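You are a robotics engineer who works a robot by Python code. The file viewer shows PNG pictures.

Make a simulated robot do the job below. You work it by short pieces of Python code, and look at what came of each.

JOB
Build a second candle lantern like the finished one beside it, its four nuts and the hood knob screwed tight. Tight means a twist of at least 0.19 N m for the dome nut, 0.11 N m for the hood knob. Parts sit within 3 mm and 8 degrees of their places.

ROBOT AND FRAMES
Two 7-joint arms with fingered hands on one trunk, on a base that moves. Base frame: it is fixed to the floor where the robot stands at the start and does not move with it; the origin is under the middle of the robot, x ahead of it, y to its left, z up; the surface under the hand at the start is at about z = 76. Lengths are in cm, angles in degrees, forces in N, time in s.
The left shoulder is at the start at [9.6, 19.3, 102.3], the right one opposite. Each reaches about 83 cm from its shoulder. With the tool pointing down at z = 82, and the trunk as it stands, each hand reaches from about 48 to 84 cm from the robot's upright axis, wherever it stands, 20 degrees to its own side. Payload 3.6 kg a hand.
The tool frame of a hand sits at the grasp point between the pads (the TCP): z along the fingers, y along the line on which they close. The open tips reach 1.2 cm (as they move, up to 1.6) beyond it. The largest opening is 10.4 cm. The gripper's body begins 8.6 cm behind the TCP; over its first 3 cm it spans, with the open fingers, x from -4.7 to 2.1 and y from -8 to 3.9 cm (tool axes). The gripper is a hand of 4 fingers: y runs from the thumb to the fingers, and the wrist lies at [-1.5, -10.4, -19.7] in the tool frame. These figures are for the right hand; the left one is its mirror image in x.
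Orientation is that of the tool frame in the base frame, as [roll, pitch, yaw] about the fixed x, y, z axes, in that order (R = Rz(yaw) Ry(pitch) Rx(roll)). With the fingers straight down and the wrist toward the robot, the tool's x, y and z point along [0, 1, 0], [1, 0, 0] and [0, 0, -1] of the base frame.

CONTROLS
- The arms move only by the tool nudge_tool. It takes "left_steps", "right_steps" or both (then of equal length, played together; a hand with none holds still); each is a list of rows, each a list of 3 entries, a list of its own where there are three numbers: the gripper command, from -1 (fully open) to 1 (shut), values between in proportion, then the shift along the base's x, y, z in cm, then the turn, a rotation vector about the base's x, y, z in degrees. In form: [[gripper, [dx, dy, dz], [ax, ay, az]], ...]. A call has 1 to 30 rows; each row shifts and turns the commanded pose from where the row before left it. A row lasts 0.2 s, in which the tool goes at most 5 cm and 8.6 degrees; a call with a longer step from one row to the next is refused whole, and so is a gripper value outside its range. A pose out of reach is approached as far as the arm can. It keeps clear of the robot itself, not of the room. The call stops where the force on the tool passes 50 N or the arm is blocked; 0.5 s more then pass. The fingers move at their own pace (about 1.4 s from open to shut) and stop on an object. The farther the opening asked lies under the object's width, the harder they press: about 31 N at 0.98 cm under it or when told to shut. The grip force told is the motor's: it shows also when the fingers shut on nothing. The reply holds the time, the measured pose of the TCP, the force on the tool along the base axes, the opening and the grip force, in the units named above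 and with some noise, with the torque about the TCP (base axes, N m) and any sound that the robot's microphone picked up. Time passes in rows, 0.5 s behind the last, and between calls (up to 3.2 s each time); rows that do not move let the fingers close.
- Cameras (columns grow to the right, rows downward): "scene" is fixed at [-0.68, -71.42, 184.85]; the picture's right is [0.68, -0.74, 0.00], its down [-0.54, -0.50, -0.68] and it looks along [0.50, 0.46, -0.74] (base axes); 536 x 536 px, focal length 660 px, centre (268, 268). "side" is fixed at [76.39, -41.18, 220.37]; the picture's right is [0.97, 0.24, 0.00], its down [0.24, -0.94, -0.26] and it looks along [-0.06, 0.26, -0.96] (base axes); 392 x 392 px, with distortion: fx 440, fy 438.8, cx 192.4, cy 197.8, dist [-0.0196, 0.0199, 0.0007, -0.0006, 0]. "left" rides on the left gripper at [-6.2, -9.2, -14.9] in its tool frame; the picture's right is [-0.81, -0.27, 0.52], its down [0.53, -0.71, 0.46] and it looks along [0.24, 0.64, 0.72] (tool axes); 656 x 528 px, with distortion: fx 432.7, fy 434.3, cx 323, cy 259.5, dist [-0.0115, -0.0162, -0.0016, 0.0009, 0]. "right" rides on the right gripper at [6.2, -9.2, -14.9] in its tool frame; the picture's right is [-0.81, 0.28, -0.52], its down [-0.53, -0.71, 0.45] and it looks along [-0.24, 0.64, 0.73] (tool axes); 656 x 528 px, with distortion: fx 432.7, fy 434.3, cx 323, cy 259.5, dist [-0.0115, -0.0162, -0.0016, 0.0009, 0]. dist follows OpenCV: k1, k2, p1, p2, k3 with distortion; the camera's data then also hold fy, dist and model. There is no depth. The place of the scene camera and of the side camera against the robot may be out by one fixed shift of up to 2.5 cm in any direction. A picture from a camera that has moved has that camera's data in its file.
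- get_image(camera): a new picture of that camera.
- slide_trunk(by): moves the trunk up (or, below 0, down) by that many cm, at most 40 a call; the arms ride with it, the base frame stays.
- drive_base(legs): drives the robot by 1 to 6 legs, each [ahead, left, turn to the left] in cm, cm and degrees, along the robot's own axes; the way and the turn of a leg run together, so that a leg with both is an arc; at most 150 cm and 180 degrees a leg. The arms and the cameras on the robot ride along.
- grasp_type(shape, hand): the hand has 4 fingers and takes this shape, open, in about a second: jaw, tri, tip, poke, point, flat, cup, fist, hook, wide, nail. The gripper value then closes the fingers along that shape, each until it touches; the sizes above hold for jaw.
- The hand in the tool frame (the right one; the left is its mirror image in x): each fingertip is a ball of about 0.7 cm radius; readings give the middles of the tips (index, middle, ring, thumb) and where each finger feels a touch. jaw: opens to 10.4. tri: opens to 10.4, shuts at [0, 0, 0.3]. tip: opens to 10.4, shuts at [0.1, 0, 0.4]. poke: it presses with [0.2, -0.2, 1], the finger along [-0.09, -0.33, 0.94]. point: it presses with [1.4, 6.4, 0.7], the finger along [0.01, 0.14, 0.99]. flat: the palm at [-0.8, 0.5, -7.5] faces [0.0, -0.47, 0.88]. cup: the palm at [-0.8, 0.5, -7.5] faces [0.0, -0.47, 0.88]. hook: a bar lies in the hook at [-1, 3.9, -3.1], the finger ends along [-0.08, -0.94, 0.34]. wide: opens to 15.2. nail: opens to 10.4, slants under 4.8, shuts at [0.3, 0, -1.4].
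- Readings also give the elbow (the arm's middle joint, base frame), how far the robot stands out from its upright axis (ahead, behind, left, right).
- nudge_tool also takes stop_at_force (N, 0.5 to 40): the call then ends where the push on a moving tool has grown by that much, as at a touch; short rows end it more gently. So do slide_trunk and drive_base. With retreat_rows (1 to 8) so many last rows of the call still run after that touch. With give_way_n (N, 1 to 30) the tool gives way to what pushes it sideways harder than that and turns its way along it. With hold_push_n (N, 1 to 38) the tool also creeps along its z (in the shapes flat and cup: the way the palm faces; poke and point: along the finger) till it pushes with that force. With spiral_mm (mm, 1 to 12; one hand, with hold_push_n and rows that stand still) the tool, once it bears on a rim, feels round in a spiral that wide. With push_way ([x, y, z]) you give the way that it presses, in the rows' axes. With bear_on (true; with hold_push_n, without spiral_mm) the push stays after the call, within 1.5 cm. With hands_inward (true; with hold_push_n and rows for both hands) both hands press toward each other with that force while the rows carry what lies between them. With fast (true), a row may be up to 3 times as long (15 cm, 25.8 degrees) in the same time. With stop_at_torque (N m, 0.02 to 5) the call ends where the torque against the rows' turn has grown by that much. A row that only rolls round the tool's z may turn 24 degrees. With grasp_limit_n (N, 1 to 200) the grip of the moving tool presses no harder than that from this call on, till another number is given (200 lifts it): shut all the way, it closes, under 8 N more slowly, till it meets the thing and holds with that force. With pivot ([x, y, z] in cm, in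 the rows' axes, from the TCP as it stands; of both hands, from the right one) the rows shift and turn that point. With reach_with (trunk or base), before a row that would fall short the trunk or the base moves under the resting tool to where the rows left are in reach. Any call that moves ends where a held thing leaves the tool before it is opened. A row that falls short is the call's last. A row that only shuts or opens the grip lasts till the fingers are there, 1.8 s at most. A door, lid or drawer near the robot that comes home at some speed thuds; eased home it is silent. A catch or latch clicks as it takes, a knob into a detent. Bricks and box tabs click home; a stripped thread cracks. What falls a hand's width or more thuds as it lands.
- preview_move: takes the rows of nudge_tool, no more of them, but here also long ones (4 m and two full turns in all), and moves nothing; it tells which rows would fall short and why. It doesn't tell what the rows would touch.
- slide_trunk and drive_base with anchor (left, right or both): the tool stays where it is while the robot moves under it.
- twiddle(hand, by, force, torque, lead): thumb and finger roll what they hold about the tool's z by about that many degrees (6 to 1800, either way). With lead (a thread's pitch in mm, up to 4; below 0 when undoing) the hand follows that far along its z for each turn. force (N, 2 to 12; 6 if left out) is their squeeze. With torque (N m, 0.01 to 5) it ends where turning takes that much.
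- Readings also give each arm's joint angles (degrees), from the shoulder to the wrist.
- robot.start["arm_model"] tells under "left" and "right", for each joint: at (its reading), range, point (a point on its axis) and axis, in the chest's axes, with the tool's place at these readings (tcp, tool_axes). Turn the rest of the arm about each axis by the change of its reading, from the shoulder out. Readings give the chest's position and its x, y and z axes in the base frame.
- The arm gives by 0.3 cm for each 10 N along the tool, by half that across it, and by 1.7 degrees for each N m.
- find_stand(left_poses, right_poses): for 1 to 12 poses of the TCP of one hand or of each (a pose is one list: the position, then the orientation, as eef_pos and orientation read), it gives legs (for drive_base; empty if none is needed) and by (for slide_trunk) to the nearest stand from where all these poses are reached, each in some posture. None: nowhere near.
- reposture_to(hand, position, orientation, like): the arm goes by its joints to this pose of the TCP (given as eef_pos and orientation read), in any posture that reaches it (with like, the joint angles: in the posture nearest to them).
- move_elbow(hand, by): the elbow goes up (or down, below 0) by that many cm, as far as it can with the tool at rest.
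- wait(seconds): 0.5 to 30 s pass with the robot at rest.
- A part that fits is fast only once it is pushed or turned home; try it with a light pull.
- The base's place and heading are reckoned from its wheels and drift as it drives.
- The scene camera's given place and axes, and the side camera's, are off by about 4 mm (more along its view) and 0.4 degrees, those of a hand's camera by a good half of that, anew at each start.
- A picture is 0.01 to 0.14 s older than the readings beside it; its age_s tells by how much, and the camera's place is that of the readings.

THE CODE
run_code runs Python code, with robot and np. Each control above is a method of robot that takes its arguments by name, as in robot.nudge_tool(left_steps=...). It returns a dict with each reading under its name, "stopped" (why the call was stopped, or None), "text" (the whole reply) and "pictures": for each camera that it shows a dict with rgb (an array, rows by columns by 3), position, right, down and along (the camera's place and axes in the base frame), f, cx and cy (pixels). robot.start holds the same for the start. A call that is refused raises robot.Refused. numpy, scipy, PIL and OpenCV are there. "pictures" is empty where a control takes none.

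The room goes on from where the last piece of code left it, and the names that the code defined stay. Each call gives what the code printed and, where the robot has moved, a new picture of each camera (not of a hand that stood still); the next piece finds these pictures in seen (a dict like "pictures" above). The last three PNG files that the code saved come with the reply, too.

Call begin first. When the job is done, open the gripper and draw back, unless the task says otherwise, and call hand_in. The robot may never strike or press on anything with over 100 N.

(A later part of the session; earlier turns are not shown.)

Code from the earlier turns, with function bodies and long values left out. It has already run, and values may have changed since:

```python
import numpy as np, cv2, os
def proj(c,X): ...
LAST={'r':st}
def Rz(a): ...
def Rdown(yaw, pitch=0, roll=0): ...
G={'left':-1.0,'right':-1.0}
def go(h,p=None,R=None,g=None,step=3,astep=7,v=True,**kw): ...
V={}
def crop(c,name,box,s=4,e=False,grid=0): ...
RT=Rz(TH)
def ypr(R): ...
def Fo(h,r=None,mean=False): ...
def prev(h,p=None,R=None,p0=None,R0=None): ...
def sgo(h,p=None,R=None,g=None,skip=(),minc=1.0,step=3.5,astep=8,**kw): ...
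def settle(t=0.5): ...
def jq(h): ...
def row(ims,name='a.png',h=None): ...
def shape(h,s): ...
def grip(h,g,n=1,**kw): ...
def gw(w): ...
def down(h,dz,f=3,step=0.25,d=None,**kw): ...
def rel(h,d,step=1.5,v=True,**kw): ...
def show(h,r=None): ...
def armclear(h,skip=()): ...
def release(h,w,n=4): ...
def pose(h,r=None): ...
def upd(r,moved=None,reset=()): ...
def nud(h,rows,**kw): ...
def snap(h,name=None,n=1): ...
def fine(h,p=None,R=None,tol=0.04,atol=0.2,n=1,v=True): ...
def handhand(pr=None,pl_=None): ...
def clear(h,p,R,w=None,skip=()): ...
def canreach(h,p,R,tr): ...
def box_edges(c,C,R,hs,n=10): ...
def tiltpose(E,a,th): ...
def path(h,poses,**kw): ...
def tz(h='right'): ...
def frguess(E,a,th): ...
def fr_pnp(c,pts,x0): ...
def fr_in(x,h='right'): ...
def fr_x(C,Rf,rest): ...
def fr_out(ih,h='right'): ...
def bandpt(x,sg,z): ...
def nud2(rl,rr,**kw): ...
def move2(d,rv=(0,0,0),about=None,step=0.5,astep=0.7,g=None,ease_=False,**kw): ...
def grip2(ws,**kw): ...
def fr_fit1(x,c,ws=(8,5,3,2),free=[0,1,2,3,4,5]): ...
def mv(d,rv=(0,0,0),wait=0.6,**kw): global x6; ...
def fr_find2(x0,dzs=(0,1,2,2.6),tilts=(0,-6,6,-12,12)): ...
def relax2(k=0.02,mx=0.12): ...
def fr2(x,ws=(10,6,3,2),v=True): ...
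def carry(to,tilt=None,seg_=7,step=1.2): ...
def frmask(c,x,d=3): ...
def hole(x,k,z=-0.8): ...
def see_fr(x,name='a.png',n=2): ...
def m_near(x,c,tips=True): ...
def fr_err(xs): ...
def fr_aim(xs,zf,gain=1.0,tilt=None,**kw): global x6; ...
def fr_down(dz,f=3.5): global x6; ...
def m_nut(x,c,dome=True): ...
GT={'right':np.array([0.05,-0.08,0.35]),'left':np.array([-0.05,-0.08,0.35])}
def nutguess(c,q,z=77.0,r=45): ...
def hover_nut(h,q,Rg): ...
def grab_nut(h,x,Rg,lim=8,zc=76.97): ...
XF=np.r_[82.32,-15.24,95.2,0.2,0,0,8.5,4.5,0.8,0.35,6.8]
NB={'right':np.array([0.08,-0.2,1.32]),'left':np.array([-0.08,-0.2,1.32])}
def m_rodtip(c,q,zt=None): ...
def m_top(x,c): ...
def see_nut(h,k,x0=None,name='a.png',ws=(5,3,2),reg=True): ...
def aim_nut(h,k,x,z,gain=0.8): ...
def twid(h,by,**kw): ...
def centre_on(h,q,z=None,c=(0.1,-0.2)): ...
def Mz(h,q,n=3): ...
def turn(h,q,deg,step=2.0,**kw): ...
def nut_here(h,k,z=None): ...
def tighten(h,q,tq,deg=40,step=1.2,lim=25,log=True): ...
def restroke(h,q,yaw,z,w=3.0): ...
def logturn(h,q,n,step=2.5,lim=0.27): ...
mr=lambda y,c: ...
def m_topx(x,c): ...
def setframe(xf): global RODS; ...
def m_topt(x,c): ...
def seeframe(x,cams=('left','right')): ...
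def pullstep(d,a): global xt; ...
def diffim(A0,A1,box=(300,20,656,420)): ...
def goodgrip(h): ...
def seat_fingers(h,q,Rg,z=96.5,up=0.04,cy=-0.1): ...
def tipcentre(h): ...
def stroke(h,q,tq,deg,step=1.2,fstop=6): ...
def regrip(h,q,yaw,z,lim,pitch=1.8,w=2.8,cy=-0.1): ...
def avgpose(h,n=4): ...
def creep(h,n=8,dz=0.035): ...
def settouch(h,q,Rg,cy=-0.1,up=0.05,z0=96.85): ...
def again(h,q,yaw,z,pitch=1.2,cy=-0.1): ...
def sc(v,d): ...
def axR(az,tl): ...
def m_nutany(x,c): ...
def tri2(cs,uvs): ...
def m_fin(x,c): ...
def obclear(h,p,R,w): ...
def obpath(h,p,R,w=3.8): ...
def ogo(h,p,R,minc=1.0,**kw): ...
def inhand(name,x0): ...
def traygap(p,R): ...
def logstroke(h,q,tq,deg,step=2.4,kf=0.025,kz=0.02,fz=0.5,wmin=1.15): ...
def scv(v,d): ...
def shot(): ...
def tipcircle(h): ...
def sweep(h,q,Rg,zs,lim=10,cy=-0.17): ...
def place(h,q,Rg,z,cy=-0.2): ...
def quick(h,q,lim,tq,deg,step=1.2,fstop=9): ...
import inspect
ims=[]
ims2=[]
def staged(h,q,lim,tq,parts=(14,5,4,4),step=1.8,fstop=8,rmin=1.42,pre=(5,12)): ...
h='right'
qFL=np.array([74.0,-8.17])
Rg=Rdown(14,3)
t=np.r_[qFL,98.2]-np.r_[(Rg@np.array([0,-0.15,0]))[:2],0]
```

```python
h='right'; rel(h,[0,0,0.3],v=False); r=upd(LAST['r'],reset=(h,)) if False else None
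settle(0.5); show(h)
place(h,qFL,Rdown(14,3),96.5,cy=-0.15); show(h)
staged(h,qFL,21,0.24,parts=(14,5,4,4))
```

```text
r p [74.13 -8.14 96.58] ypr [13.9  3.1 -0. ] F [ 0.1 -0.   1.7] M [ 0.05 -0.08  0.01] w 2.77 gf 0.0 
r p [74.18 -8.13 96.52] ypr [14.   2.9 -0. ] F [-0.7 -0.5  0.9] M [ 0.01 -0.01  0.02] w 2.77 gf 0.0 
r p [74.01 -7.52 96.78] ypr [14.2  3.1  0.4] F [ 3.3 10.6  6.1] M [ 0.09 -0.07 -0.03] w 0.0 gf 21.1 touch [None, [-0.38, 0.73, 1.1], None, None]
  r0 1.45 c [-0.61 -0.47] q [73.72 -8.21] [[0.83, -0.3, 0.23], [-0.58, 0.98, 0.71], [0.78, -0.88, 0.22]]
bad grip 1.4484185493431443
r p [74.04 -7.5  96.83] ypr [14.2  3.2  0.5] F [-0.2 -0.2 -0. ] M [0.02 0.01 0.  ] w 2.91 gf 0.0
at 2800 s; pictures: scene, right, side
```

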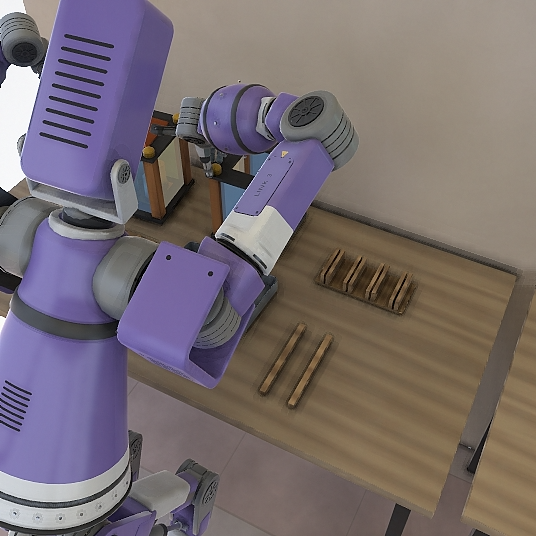

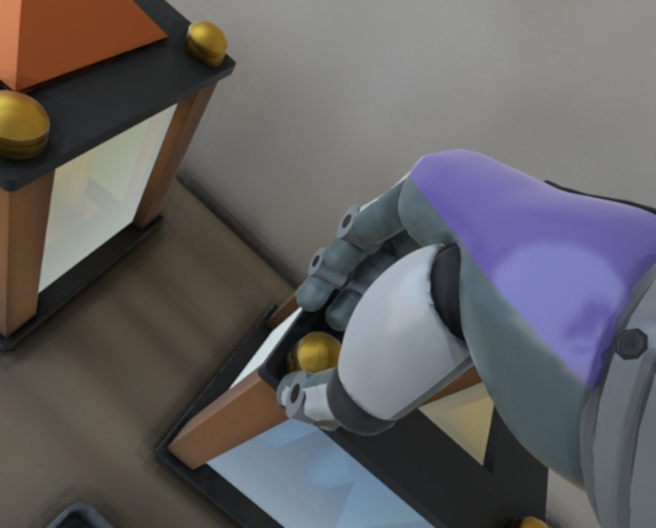

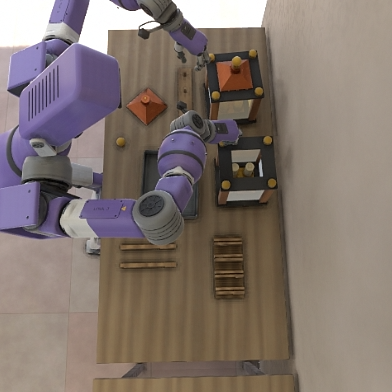

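```python
h='right'; rel(h,[0,0,1.3],v=False)
Rg=Rdown(52,-1); fine(h,np.r_[qFL,98.1]-np.r_[(Rg@np.array([0,-0.15,0]))[:2],0],Rg)
x=seeframe(XF.copy()); x=seeframe(x)
C=x[:2]+ (Rz(x[3])@np.array([-6.8,6.8,0]))[:2]; print(C)
```

```text
r p [74.17 -7.97 98.11] ypr [51.9 -0.9  0.1] F [-0.9  0.  -0.1] M [ 0.   -0.02  0.03] w 2.91 gf 0.1 
   frame [ 81.08 -14.76  95.36   1.34   0.07  -0.15   8.5    4.5    0.8    0.35   6.8 ]
   frame [ 81.08 -14.76  95.36   1.34   0.06  -0.16   8.5    4.5    0.8    0.35   6.8 ]
[74.12 -8.12]
at 2803 s; pictures: scene, right, side
```

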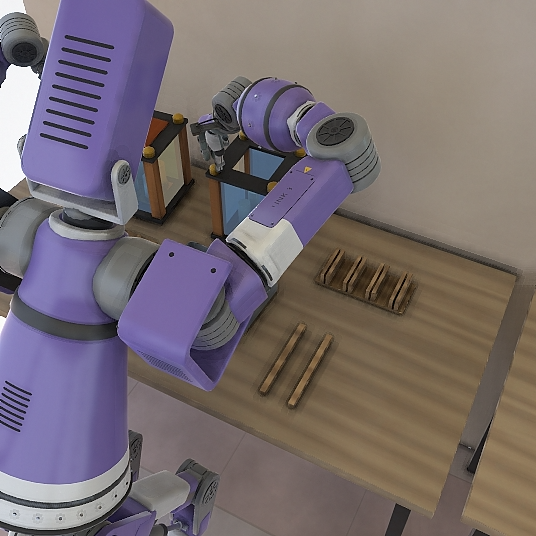

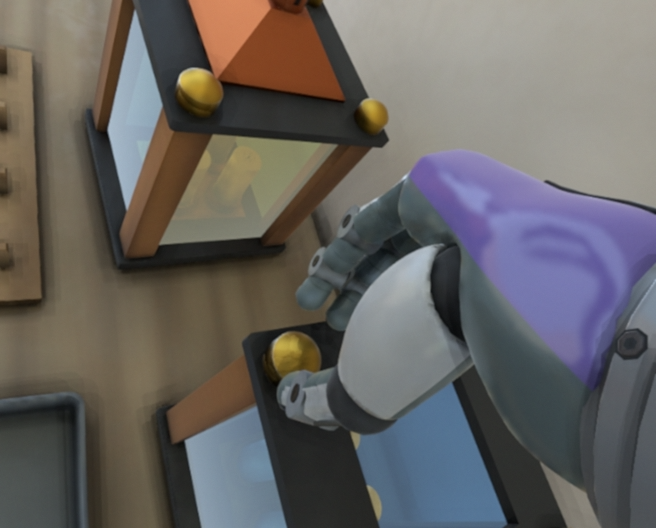

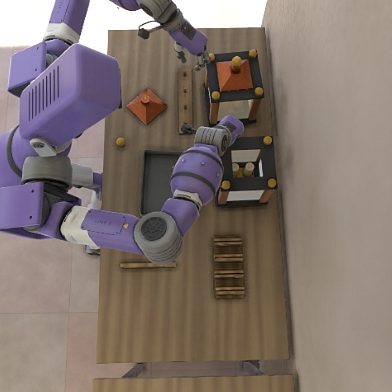

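```python
def feel(h,z0,f=1.2,n=8,dz=0.04):
    p,R=pose(h); fine(h,np.r_[p[:2],z0],R,v=False)
    for i in range(n):
        r=nud(h,[[G[h],[0,0,-dz],[0,0,0]]]+[[G[h],[0,0,0],[0,0,0]]]*3); F=Fo(h,r,True); T=r.get(h+'_touch')
        print('   z',pose(h)[0][2].round(2),r[h+'_eef_pos'][2],'Fz',F[2].round(1),T)
        if F[2]>f or T: break
h='right'; qFL=np.array([74.0,-8.14]); Rg=Rdown(52,-1)
place(h,qFL,Rg,96.85,cy=-0.15); release(h,2.6,2)
feel(h,96.74)
```

```text
r p [74.16 -8.03 96.83] ypr [51.9 -0.9  0. ] F [-0.6 -1.   0. ] M [-0.02 -0.03 -0.03] w 2.66 gf 0.0 touch [None, None, None, [0.06, -1.51, 0.39]]
   z 96.72 96.78 Fz 0.3 [None, None, None, [0.03, -1.34, 0.31]]
at 2809 s; pictures: scene, right, side
```

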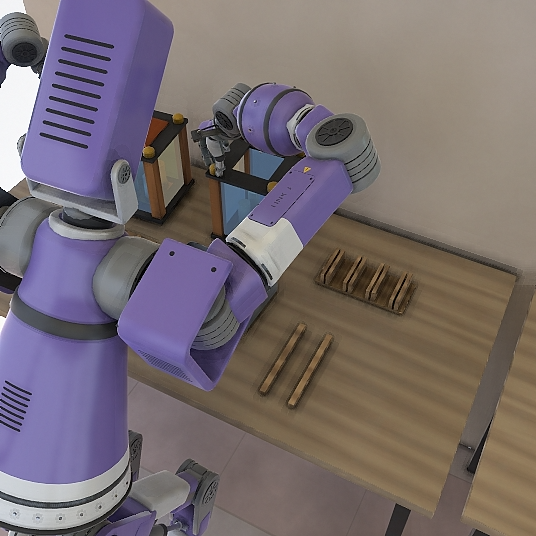

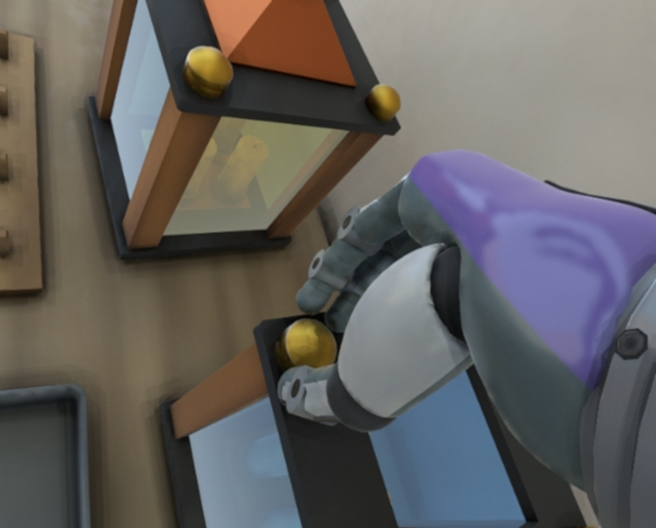

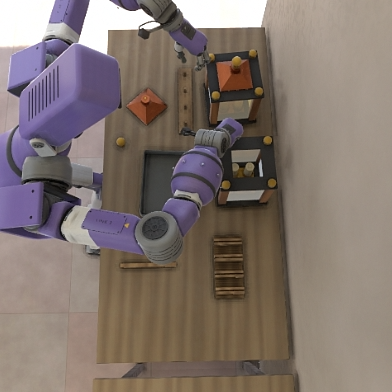

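```python
def feel(h,z0=None,f=1.2,n=8,dz=0.04):
    p,R=pose(h)
    if z0: fine(h,np.r_[p[:2],z0],R,v=False)
    for i in range(n):
        r=nud(h,[[G[h],[0,0,-dz],[0,0,0]]]+[[G[h],[0,0,0],[0,0,0]]]*3); F=Fo(h,r,True); T=r.get(h+'_touch')
        print('   z',pose(h)[0][2].round(2),r[h+'_eef_pos'][2],'Fz',F[2].round(1),T)
        if F[2]>f or (T and any(t and t[2]>1.0 for t in T)): break
release(h,2.95,2); feel(h)
```

```text
r p [74.19 -8.03 96.72] ypr [52.  -1.  -0.1] F [-0.1  0.1  0. ] M [-0.   -0.01  0.03] w 2.7 gf 0.0 
   z 96.68 96.77 Fz -0.3 None
   z 96.63 96.61 Fz -0.1 None
   z 96.59 96.62 Fz 0.0 None
   z 96.59 96.68 Fz 1.1 None
   z 96.53 96.47 Fz 1.7 None
at 2815 s; pictures: scene, side
```

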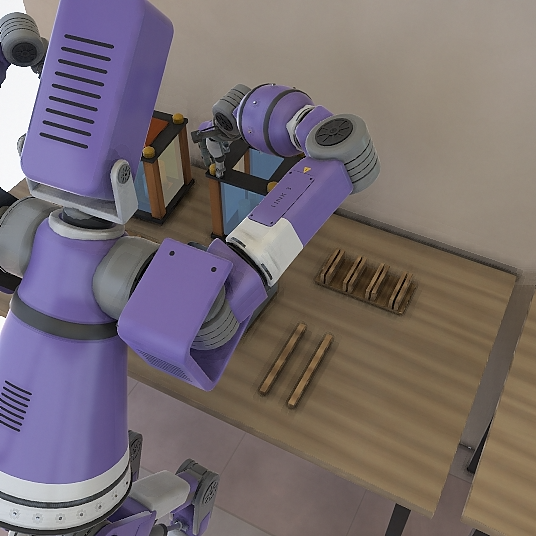

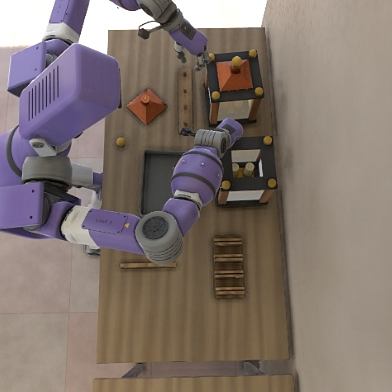

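```python
nud(h,[[G[h],[0,0,0.13],[0,0,0]]]+[[G[h],[0,0,0],[0,0,0]]]*3); show(h)
for l in (5,12):
    grip(h,1.0,grasp_limit_n=l); r=settle(0.5); show(h); print('   ',tipcircle(h),tipcentre(h)[1],[r['right_fingertips'][j] for j in (0,1,3)])
```

```text
r p [74.23 -8.01 96.66] ypr [52.  -0.9 -0.1] F [ 0.3 -0.   0.5] M [-0.02 -0.04  0.02] w 2.7 gf 0.0 
r p [74.22 -8.04 96.59] ypr [52.  -0.9 -0.1] F [ 0.1 -1.7  0.9] M [ 0.02 -0.06 -0.02] w 1.16 gf 3.7 touch [[0.7, 0.94, 0.4], [-0.39, 1.02, 1.16], None, [-0.09, -1.37, 0.13]]
    (array([-0.16, -0.05]), np.float64(1.5406283407123533)) [74.31 -8.18] [[0.92, 1.05, 0.39], [-0.88, 1.31, 0.4], [-0.09, -1.59, 0.35]]
r p [74.11 -8.1  96.62] ypr [51.9 -1.1 -0.1] F [-3.7 -4.9  2.7] M [-0.01  0.   -0.01] w 1.05 gf 12.0 touch [[0.81, 0.99, 0.32], [-0.66, 0.99, 0.96], None, [0.02, -1.2, 0.1]]
    (array([-0.03,  0.03]), np.float64(1.4314169132658923)) [74.15 -8.1 ] [[1.02, 1.0, 0.31], [-0.83, 1.22, 0.46], [0.01, -1.4, 0.27]]
at 2818 s; pictures: scene, right, side
```

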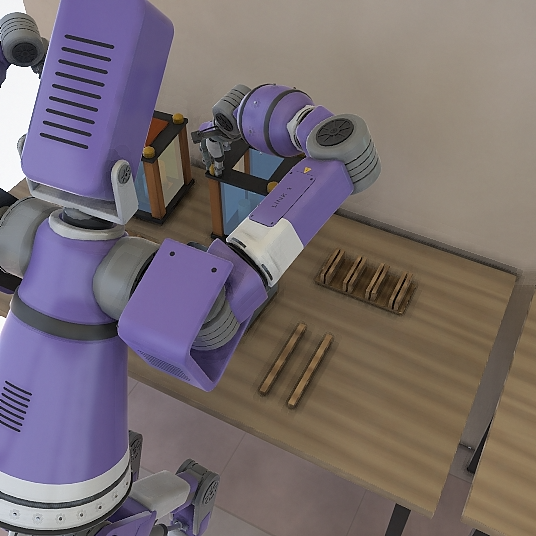

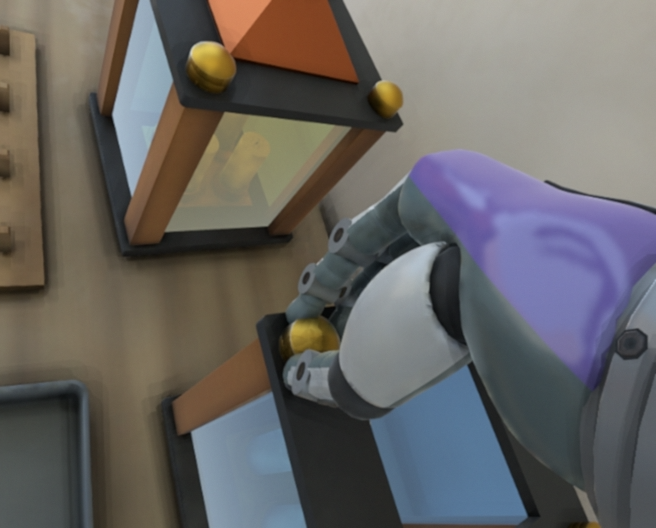

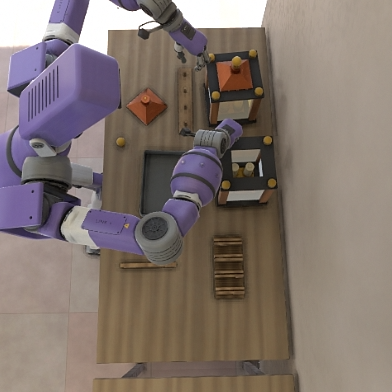

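```python
a=snap('left','U4',2); uv=proj(a,np.array([74.1,-8.2,96.6]))[0]; row([crop(a,None,[int(uv[0]-40),int(uv[1]-40),int(uv[0]+40),int(uv[1]+40)],8,True)],'a.png')
release(h,2.9,3); rel(h,[0,0,1.5])
for k,c in V.items():
    if c.get('h') in ('left','right'):
        P=np.array(c['position']); al=np.array(c['along'])
        if P[2]<110: print(k,c['h'],P.round(1),al.round(2),end=' | ')
```

```text
r p [74.13 -8.12 96.61] ypr [51.9 -1.1 -0.1] F [ 0.1 -0.1 -0. ] M [-0.   -0.04 -0.03] w 2.83 gf 0.1 
r p [74.16 -8.08 98.12] ypr [51.9 -1.1 -0.1] F [-0.2  0.7  0.1] M [-0.01 -0.02  0.02] w 2.83 gf 0.1 
H0 right [41.4  2.8 95.1] [ 0.69  0.05 -0.72] | H1 right [41.1  2.9 97.5] [ 0.69  0.05 -0.73] | H2 right [ 68. -65. 102.] [ 0.64  0.25 -0.72] | H3 right [ 69.2 -64.   95.4] [ 0.64  0.25 -0.72] | H5 right [ 69.3 -63.7  92.7] [ 0.65  0.25 -0.72] | H6 right [ 69.2 -63.8  94.8] [ 0.64  0.25 -0.72] | H7 right [ 69.2 -63.9  94.8] [ 0.64  0.25 -0.72] | C3 right [ 82.    0.3 100.1] [ 0.32 -0.68 -0.66] | A0 right [ 49.  -33.6 107.7] [ 0.86  0.4  -0.31] | N0 right [60.6 -1.2 95.5] [ 0.61  0.28 -0.74] | N2 right [ 47.7 -21.1  96.2] [ 0.63  0.25 -0.74] | W2 right [ 52.8 -63.3 105.2] [ 0.65  0.23 -0.72] | W3 right [ 52.6 -67.4 107.2] [ 0.4   0.56 -0.72] | W4 right [ 53.3 -68.1  99.2] [ 0.35  0.59 -0.72] | W5 right [ 51.5 -70.3  94.5] [ 0.24  0.65 -0.72] | W6 right [ 77.5 -32.  108.6] [ 0.2   0.69 -0.7 ] | W7 right [ 43.6 -48.9  91.5] [ 0.25  0.81 -0.53] | L6 left [ 77.6   1.  108.4] [ 0.19 -0.68 -0.71] | U0 right [ 36.  -24.3  97.7] [ 0.15  0.67 -0.73] | U1 right [ 46.3 -14.2  95.4] [ 0.69 -0.01 -0.72] | S1 left [ 43.   22.4 107.9] [ 0.3  -0.62 -0.72] | U5 right [ 61.1 -11.8  99.4] [ 0.93 -0.24  0.28] | K0 right [ 36.  -24.5  95.2] [ 0.16  0.67 -0.73] | N3 right [ 46.  -13.8  97.2] [ 0.69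 -0.01 -0.72] | N4 right [ 48.1 -23.2  96.4] [ 0.62  0.27 -0.74] |
at 2821 s; pictures: scene, right, side, a.png
```

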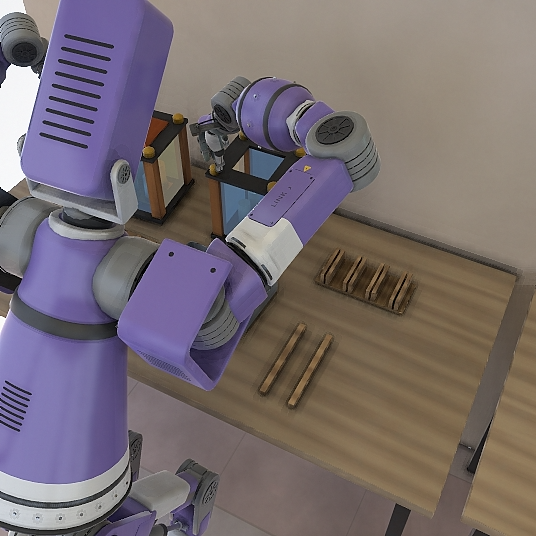

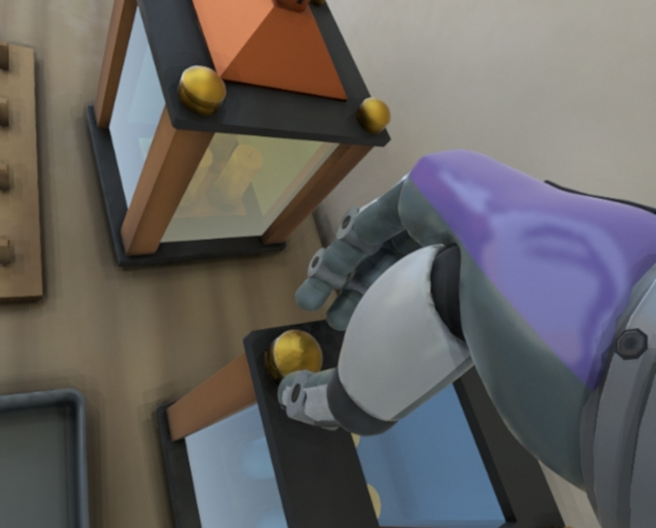

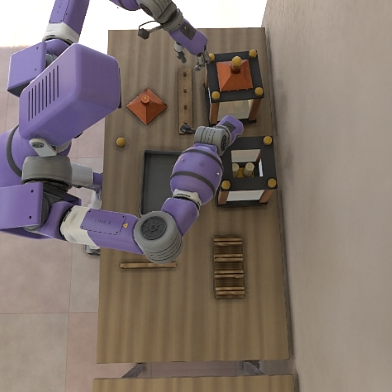

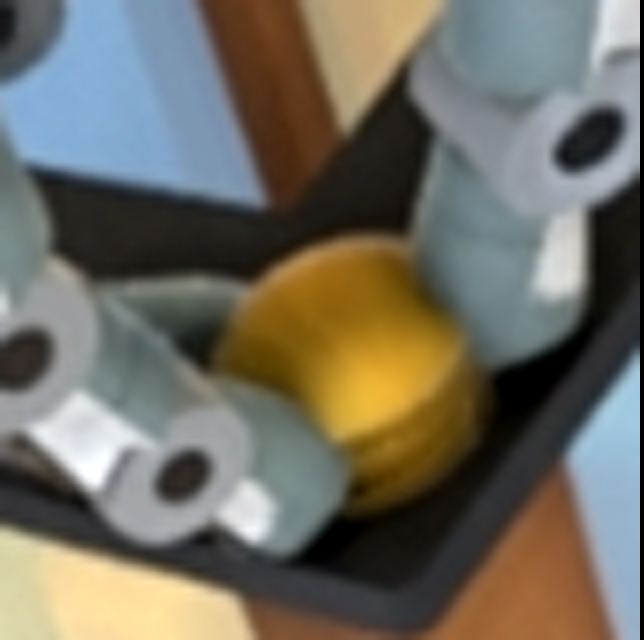

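```python
h='right'; rel(h,[0,0,3.0],v=False); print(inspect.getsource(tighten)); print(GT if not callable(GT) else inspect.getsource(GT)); print(NB)
shape(h,'nail'); release(h,3.6,1) if False else None
nud(h,[[gw(3.6),[0,0,0],[0,0,0]]]*8); show(h); print(LAST['r']['right_fingertips'])
```

```text
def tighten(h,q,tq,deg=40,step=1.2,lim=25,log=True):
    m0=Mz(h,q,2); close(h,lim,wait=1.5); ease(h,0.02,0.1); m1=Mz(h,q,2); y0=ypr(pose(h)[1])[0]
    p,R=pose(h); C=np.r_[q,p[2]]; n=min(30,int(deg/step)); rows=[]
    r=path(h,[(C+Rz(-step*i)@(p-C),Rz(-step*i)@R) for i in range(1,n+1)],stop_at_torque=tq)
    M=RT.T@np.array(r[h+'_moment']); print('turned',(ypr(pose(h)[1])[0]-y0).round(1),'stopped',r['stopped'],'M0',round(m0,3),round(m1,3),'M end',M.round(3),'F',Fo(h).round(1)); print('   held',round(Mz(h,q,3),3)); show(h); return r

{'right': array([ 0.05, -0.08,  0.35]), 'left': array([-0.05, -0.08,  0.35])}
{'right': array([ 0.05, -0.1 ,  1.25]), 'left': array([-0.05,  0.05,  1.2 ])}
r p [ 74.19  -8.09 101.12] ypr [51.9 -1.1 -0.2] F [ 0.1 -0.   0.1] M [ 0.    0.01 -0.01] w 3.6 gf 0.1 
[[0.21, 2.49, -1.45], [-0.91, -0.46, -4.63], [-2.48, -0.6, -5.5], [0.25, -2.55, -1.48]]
at 2827 s; pictures: scene, right, side
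```

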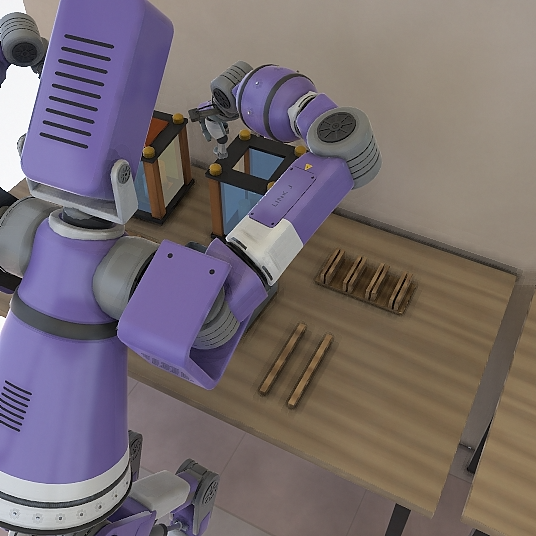

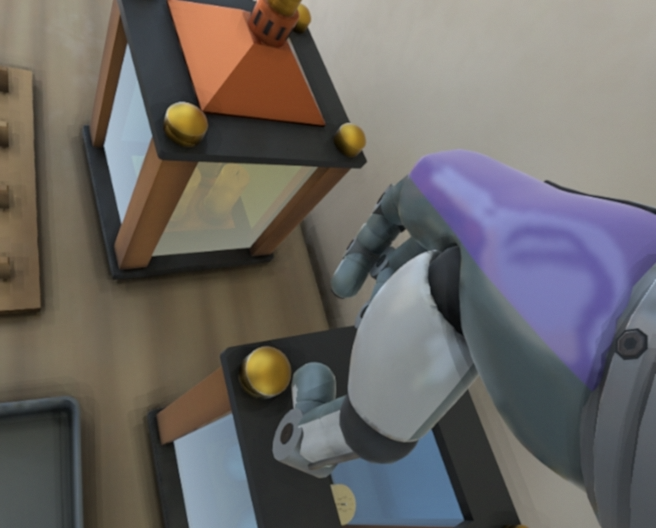

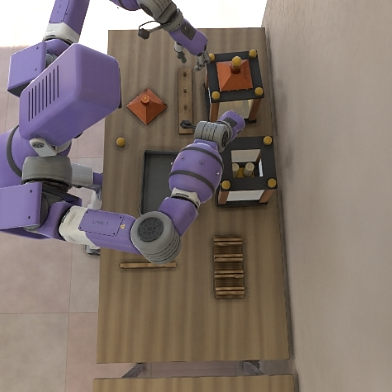

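```python
h='right'; qFL=np.array([74.05,-8.15]); Rg=Rdown(50,0)
t=np.r_[qFL,96.0]-np.r_[(Rg@np.array([0.22,-0.05,0]))[:2],0]
go(h,t+[0,0,1.0],Rg,step=1.5); down(h,1.9,f=2.5,step=0.3); fine(h,np.r_[t[:2],95.0],Rg)
feel(h,94.9,dz=0.06)
```

```text
r p [74.24 -8.25 96.99] ypr [50.1  0.1 -0. ] F [-0.6  0.3  0.4] M [ 0.    0.   -0.01] w 3.6 gf 0.0 
r p [74.28 -8.28 95.1 ] ypr [50.2  0.1 -0. ] F [ 0.4 -0.4 -0.4] M [-0.01  0.01 -0.03] w 3.6 gf 0.0 
r p [74.26 -8.24 94.97] ypr [49.9  0.1  0. ] F [-0.2 -1.1  0. ] M [-0.02  0.01  0.02] w 3.6 gf 0.0 
   z 94.86 94.9 Fz -0.0 None
   z 94.8 94.91 Fz -0.1 None
   z 94.76 94.82 Fz 0.0 None
   z 94.7 94.72 Fz 0.3 None
   z 94.64 94.64 Fz 0.3 None
   z 94.61 94.71 Fz 0.2 None
   z 94.58 94.66 Fz 1.4 None
at 2837 s; pictures: scene, right, side
```

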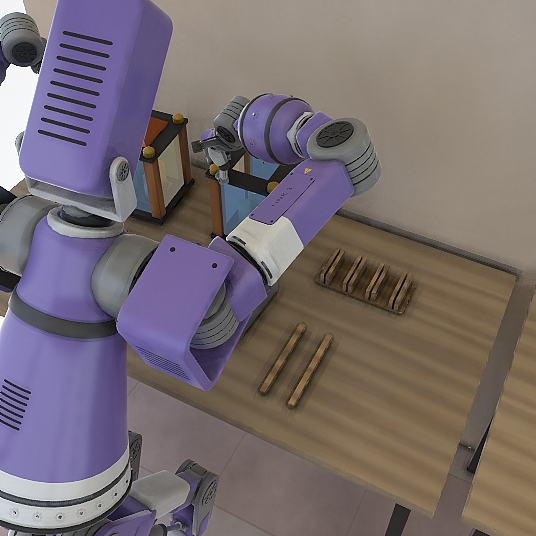

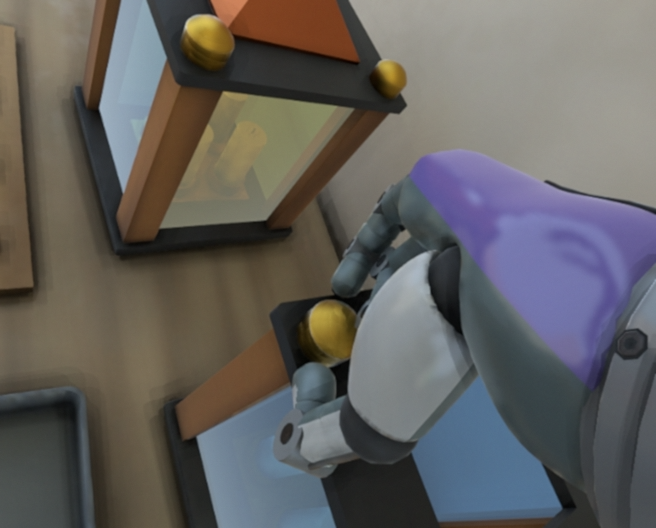

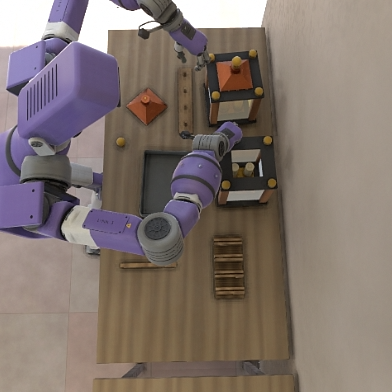

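```python
nud(h,[[G[h],[0,0,0.26],[0,0,0]]]+[[G[h],[0,0,0],[0,0,0]]]*2); show(h)
for l in (5,12,17,22):
    grip(h,1.0,grasp_limit_n=l); r=settle(0.5); show(h); print('   ',[r['right_fingertips'][j] for j in (0,3)])
    if np.linalg.norm(Fo(h))>4.5: break
a=snap('left','U4',2); uv=proj(a,np.array([74.1,-8.2,96.6]))[0]; row([crop(a,None,[int(uv[0]-50),int(uv[1]-50),int(uv[0]+50),int(uv[1]+50)],7,True)],'a.png')
```

```text
r p [74.31 -8.15 94.84] ypr [49.9  0.2  0.3] F [0.1 0.2 0. ] M [0.01 0.02 0.  ] w 3.67 gf 0.1 
r p [74.34 -8.17 94.84] ypr [49.9  0.2  0.3] F [-0.3 -1.1  0.3] M [ 0.02 -0.01  0.04] w 1.87 gf 4.7 touch [[0.06, 1.11, -1.19], None, None, [0.15, -1.31, -1.62]]
    [[0.28, 1.57, -1.4], [0.18, -1.94, -1.47]]
r p [74.34 -8.17 94.84] ypr [49.9  0.2  0.3] F [-0.8 -1.6  0.4] M [ 0.12 -0.09  0.01] w 1.78 gf 12.0 touch [[0.0, 1.15, -1.02], None, None, [0.25, -1.3, -1.59]]
    [[0.35, 1.61, -1.35], [0.26, -1.71, -1.49]]
r p [74.32 -8.18 94.82] ypr [49.9  0.3  0.3] F [ 0.2 -3.   0.3] M [ 0.08 -0.06 -0.02] w 1.75 gf 17.0 touch [[0.15, 1.08, -0.98], None, None, [0.32, -1.29, -1.41]]
    [[0.51, 1.56, -1.27], [0.27, -1.83, -1.5]]
r p [74.31 -8.21 94.82] ypr [49.8  0.3  0.3] F [ 0.7 -3.5  0.4] M [ 0.11 -0.08 -0.07] w 1.67 gf 22.4 touch [[0.52, 1.09, -0.9], None, None, [0.25, -1.28, -1.44]]
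    [[0.67, 1.51, -1.34], [0.4, -1.77, -1.53]]
at 2843 s; pictures: scene, right, side, a.png
```

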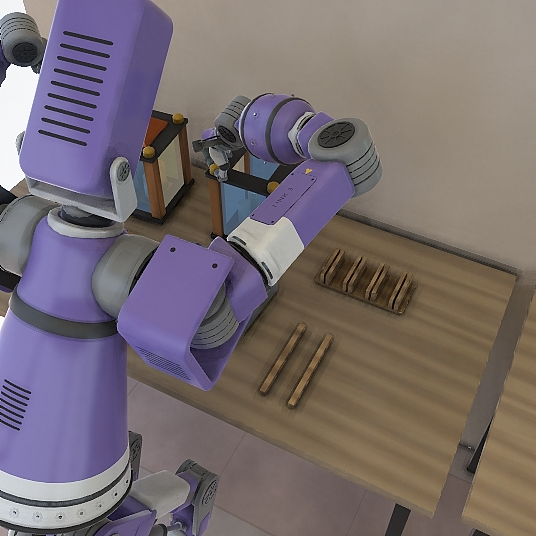

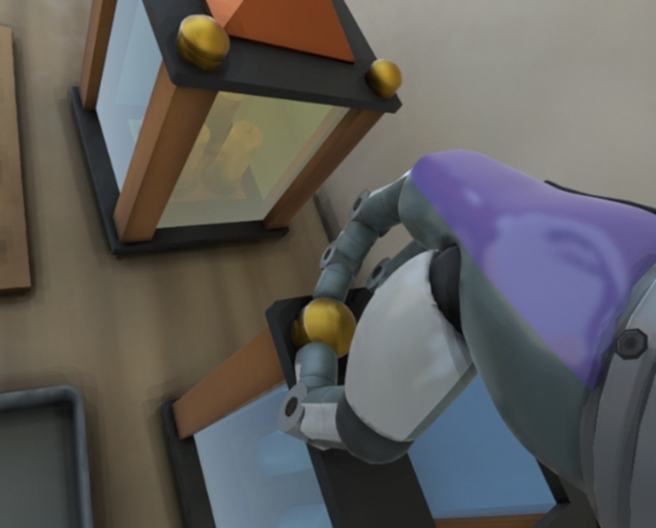

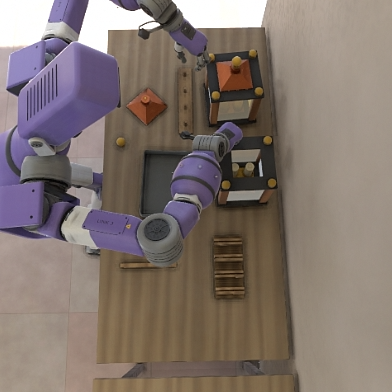

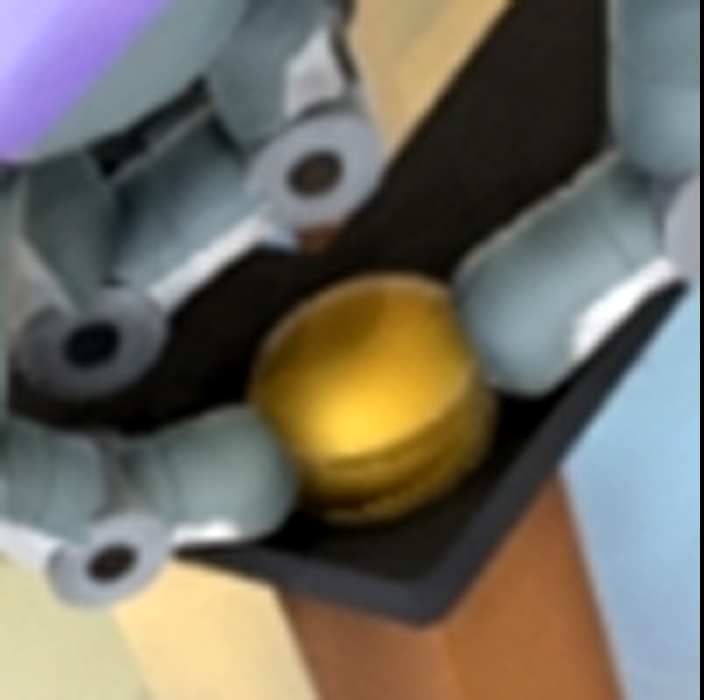

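```python
def staged2(h,q,lim,tq,parts=(10,5,5,5,5),step=1.8,fstop=7,pre=(6,14),wmin=1.3,wopen=3.3,J=(0,3)):
    for l in list(pre)+[lim]:
        grip(h,1.0,grasp_limit_n=l); r=settle(0.5)
    show(h); print('  ',[r[h+'_fingertips'][j] for j in J])
    T=r.get(h+'_touch') or [None]*4
    if any(T[j] is None for j in J) or r[h+'_gripper_width']<wmin+0.1: print('bad grip'); release(h,wopen); return 0
    y0=ypr(pose(h)[1])[0]; best=0
    for deg in parts:
        p,R=pose(h); C=np.r_[q,p[2]]; n=max(1,int(round(deg/step))); s=deg/n
        r=path(h,[(C+Rz(-s*i)@(p-C),Rz(-s*i)@R) for i in range(1,n+1)],stop_at_force=fstop)
        M=RT.T@np.array(r[h+'_moment']); F=Fo(h,r); d=(pose(h)[0]-np.r_[q,0])/100; m=M[2]+d[0]*F[1]-d[1]*F[0]; T=r.get(h+'_touch') or [None]*4
        print('  turned',(ypr(pose(h)[1])[0]-y0).round(1),'m',m.round(3),'Ftool',(pose(h)[1].T@F).round(1),'z',pose(h)[0][2].round(2),'w',r[h+'_gripper_width'],'gf',r[h+'_finger_force'],[r[h+'_fingertips'][j] for j in J],[T[j] for j in J])
        if r['stopped'] or np.linalg.norm(F)>7.5 or any(T[j] is None for j in J) or r[h+'_gripper_width']<wmin: break
        if max(abs(r[h+'_fingertips'][0][0]-r[h+'_fingertips'][3][0]),0)>1.35: print('  skewed'); best=max(best,m); break
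        best=max(best,m)
        if m>tq:
            print('  held',round(Mz(h,q,2),3)); break
    release(h,wopen,3); return best
release(h,3.3,3); p,R=pose(h); qFL=(p+R@np.array([0.15,-0.12,0]))[:2]; print(qFL)
t=np.r_[qFL,94.84]-np.r_[(Rdown(50)@np.array([0.42,-0.05,0]))[:2],0]; fine(h,t,Rdown(50))
staged2(h,qFL,22,0.24)
```

```text
r p [74.29 -8.22 94.8 ] ypr [49.8  0.3  0.3] F [-0.2  0.   0.2] M [ 0.02 -0.03  0.01] w 3.3 gf 0.1 
[74.1  -8.22]
r p [74.44 -8.44 94.81] ypr [50.  -0.1  0. ] F [ 0.4  0.3 -0.5] M [0.   0.01 0.04] w 3.3 gf 0.1 
r p [74.42 -8.41 94.89] ypr [50.  -0.2  0.1] F [-1.9  1.   1.4] M [-0.   -0.01  0.12] w 1.44 gf 21.9 touch [[0.4, 1.02, -0.68], None, None, [-0.23, -1.2, -0.68]]
   [[0.66, 1.53, -1.2], [-0.03, -1.69, -1.44]]
  turned -9.9 m 0.161 Ftool [-3.5  3.  -1. ] z 94.89 w 1.49 gf 22.7 [[0.27, 1.51, -1.32], [0.29, -1.7, -1.43]] [[0.36, 1.07, -0.64], [0.87, -1.22, -0.82]]
  turned -14.8 m 0.171 Ftool [-2.   0.5 -0.8] z 94.93 w 1.41 gf 21.7 [[0.38, 1.52, -1.22], [0.13, -1.75, -1.43]] [[0.35, 1.08, -0.55], [0.67, -1.34, -0.72]]
  turned -19.8 m 0.172 Ftool [-1.3  2.7 -3.2] z 94.96 w 1.41 gf 21.8 [[0.38, 1.52, -1.22], [-0.11, -1.69, -1.37]] [[0.43, 1.14, -0.64], [0.49, -1.28, -0.71]]
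  turned -24.8 m 0.069 Ftool [-7.8  0.7 -0.9] z 94.96 w 1.34 gf 22.2 [[0.21, 1.37, -1.31], [0.06, -1.55, -1.5]] [[0.6, 1.03, -0.62], [0.68, -1.28, -0.83]]
r p [74.43 -8.78 94.96] ypr [25.2 -0.2 -0.1] F [ 0.4  0.4 -0.1] M [-0.01  0.02  0.03] w 3.23 gf 0.0
at 2858 s; pictures: scene, right, side
```

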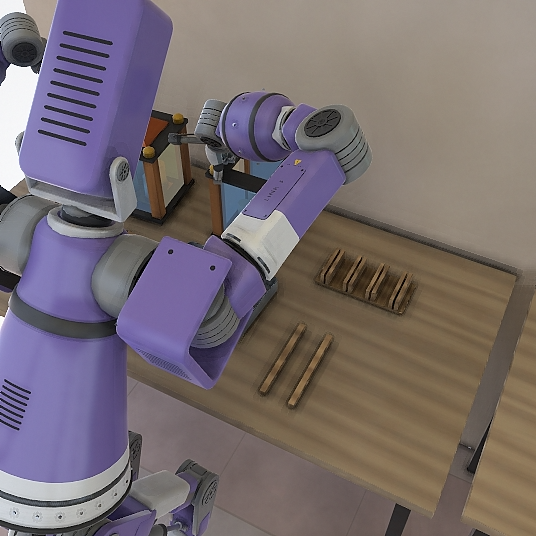

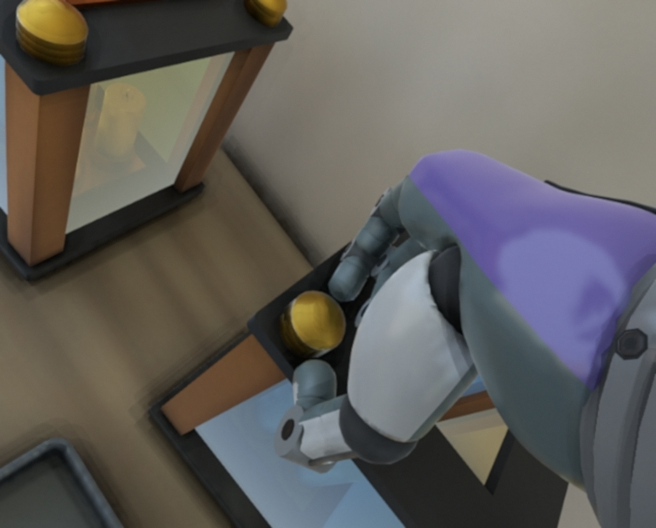

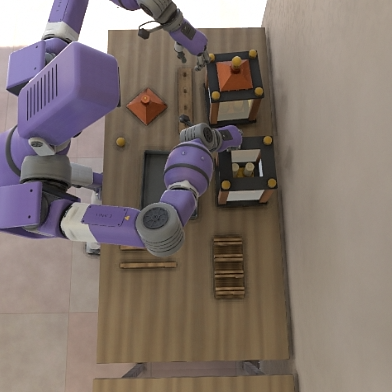

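```python
h='right'; rel(h,[0,0,0.5],v=False); qFL=np.array([74.1,-8.2]); Rg=Rdown(50)
t=np.r_[qFL,94.98]-np.r_[(Rg@np.array([0.27,-0.08,0]))[:2],0]; fine(h,t+[0,0,0.5],Rg,v=False); fine(h,t,Rg)
staged2(h,qFL,20,0.24,pre=(5,11,16))
```

```text
r p [74.35 -8.29 94.98] ypr [50. -0.  0.] F [ 0.2  0.3 -0.1] M [0.01 0.02 0.  ] w 3.23 gf 0.1 
r p [74.32 -8.22 95.01] ypr [49.9 -0.1  0. ] F [-0.3 -2.3  0.1] M [ 0.02 -0.01  0.01] w 1.74 gf 20.2 touch [[-0.02, 1.09, -1.09], None, None, [0.14, -1.28, -1.22]]
   [[0.26, 1.66, -1.32], [0.23, -1.76, -1.47]]
  turned -9.9 m 0.213 Ftool [ 3.3  0.2 -0.4] z 95.04 w 1.71 gf 19.9 [[0.26, 1.66, -1.32], [0.07, -1.82, -1.53]] [[0.07, 1.18, -0.7], [0.11, -1.35, -1.32]]
  turned -14.9 m 0.303 Ftool [ 2.6  0.5 -0.5] z 95.04 w 1.71 gf 19.8 [[0.42, 1.56, -1.3], [0.07, -1.82, -1.53]] [[0.03, 1.24, -0.81], [0.12, -1.3, -1.14]]
  held 0.278
r p [74.24 -8.25 95.05] ypr [35.1  0.  -0. ] F [ 0.1  0.  -0.2] M [-0.01  0.01 -0.03] w 3.27 gf 0.1
at 2872 s; pictures: scene, right, side
```

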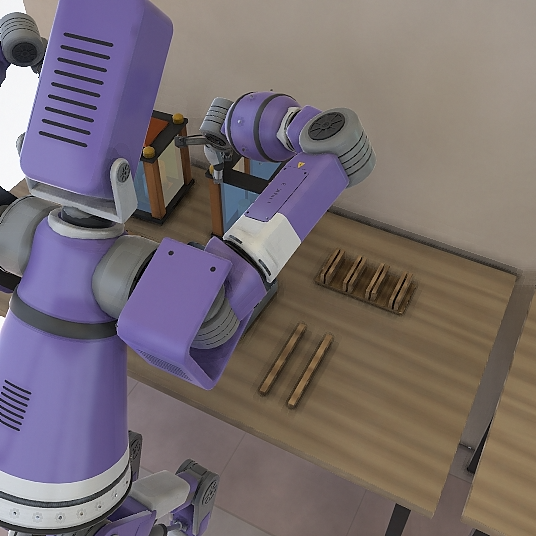

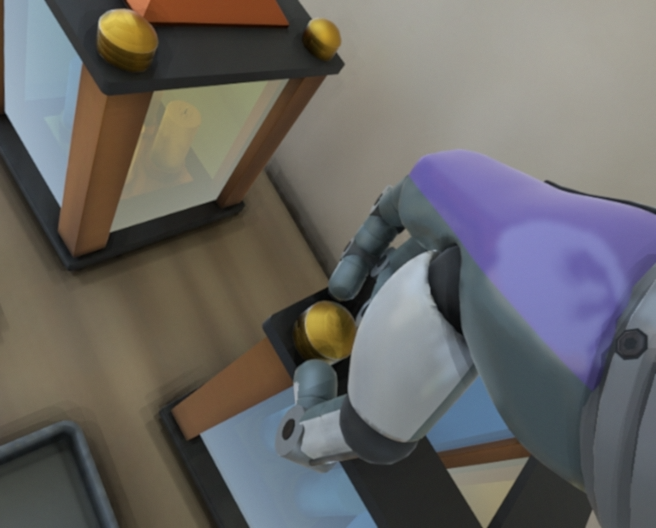

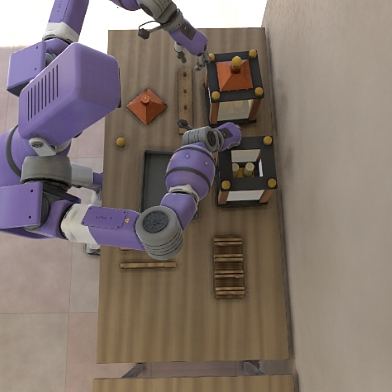

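```python
h='right'; rel(h,[0,0,4.5],v=False); show(h)
qBR=np.array([88.0,-21.2])
for y in (20,10,0,-10,-20,-30,-45,-55):
    Rg=Rdown(y); t=np.r_[qBR,95.0]-np.r_[(Rg@np.array([0.27,-0.08,0]))[:2],0]
    print(y,canreach(h,t,Rg,13.6),clear(h,t+[0,0,4],Rg),handhand(pr=(t,Rg)))
```

```text
r p [74.24 -8.26 99.57] ypr [35.  0.  0.] F [-0.2  0.6  0.4] M [-0.01 -0.01  0.01] w 3.27 gf 0.1 
20 1 (1.1, 'wall') 26.5
10 1 (1.2, 'wall') 24.9
0 1 (1.2, 'wall') 23.5
-10 1 (1.2, 'rBR') 22.5
-20 1 (1.2, 'rBR') 22.0
-30 1 (1.2, 'rBR') 22.0
-45 1 (1.2, 'rBR') 21.2
-55 1 (1.1, 'rBR') 20.5
at 2874 s; pictures: scene, right, side
```

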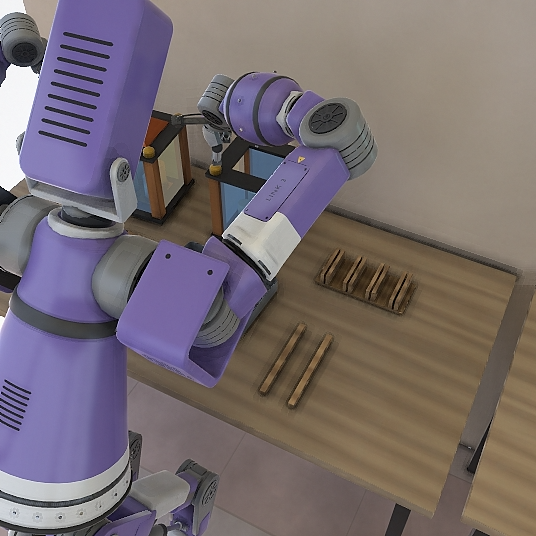

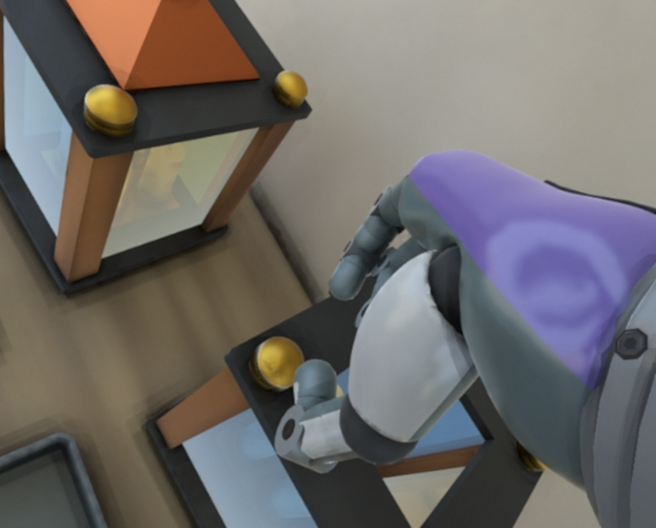

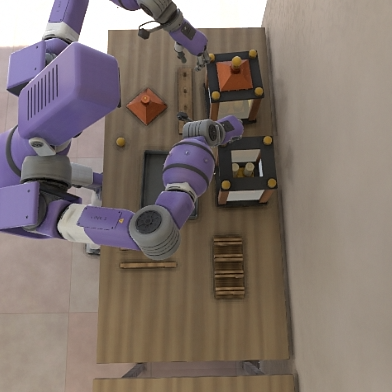

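```python
h='right'; Rg=Rdown(-33); t=np.r_[qBR,95.0]-np.r_[(Rg@np.array([0.27,-0.08,0]))[:2],0]
sgo(h,[82,-19,100],Rdown(-10),minc=0.5,step=2.5); print(armclear(h),jq(h))
sgo(h,t+[0,0,4.0],Rg,minc=0.5,step=1.5,stop_at_force=4); print(armclear(h),jq(h))
x=seeframe(XF.copy()); print(x[:2]+(Rz(x[3])@np.array([6.8,-6.8,0]))[:2])
```

```text
r p [ 81.96 -19.01 100.01] ypr [-10.1   0.    0. ] F [-0.1 -0.4  0.4] M [-0.01 -0.02  0.01] w 3.27 gf 0.1 
(21.0, 'lan') [ 144.4   19.5 -117.6   90.4   75.7  -65.3   86.3]
r p [ 87.94 -21.51  99.  ] ypr [-33.   -0.1  -0. ] F [-0.7  0.1 -0.8] M [ 0.02 -0.06  0.01] w 3.27 gf 0.1 
(14.9, 'wall') [ 137.5    9.9 -116.9   65.6   79.1  -74.8   90.9]
   frame [ 81.18 -14.83  95.23   1.32  -0.26  -0.02   8.5    4.5    0.8    0.35   6.8 ]
[ 88.13 -21.47]
at 2878 s; pictures: scene, right, side
```

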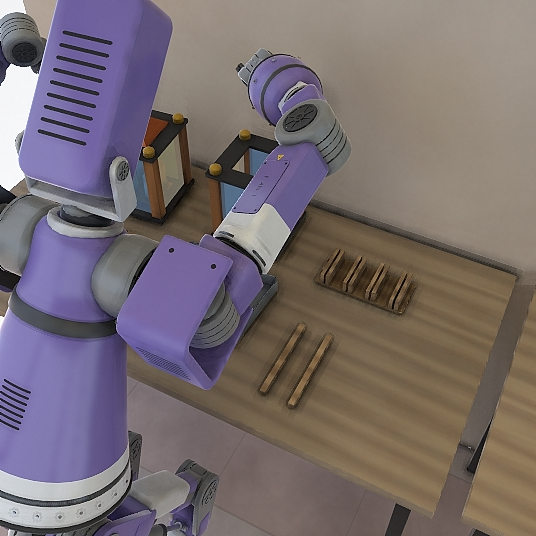

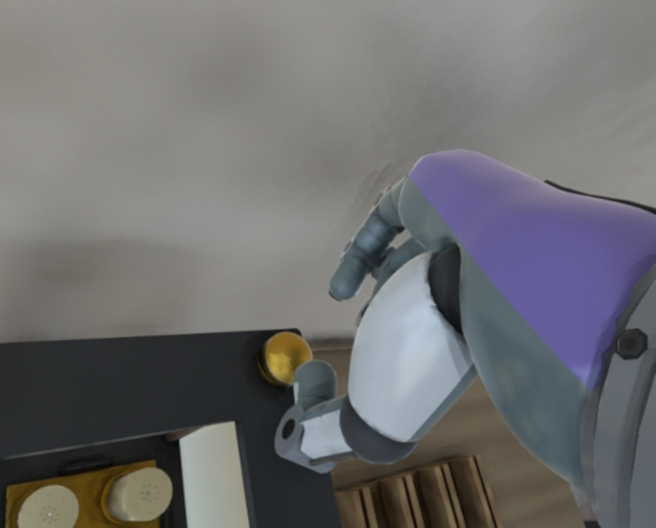

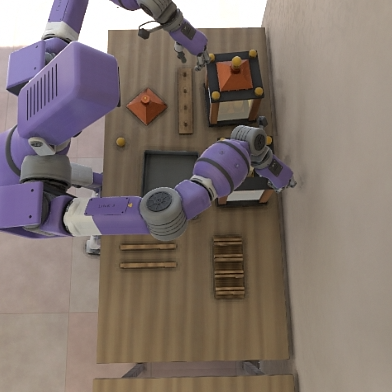

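```python
h='right'; qBR=np.array([88.03,-21.33]); Rg=Rdown(-33); t=np.r_[qBR,95.0]-np.r_[(Rg@np.array([0.27,-0.08,0]))[:2],0]
fine(h,t+[0,0,3.0],Rg,v=False); down(h,3.0,f=2.5,step=0.3); fine(h,t,Rg)
feel(h,94.8,dz=0.06)
```

```text
r p [ 87.94 -21.57  94.98] ypr [-32.9  -0.1  -0. ] F [-0.  -0.4 -0.5] M [-0.   -0.05  0.03] w 3.27 gf 0.1 
r p [ 87.94 -21.57  94.98] ypr [-32.9  -0.1  -0. ] F [-0.  -0.4 -0.5] M [-0.   -0.05  0.03] w 3.27 gf 0.1 
   z 94.71 94.67 Fz 0.9 None
   z 94.65 94.64 Fz 2.3 None
at 2884 s; pictures: scene, right, side
```

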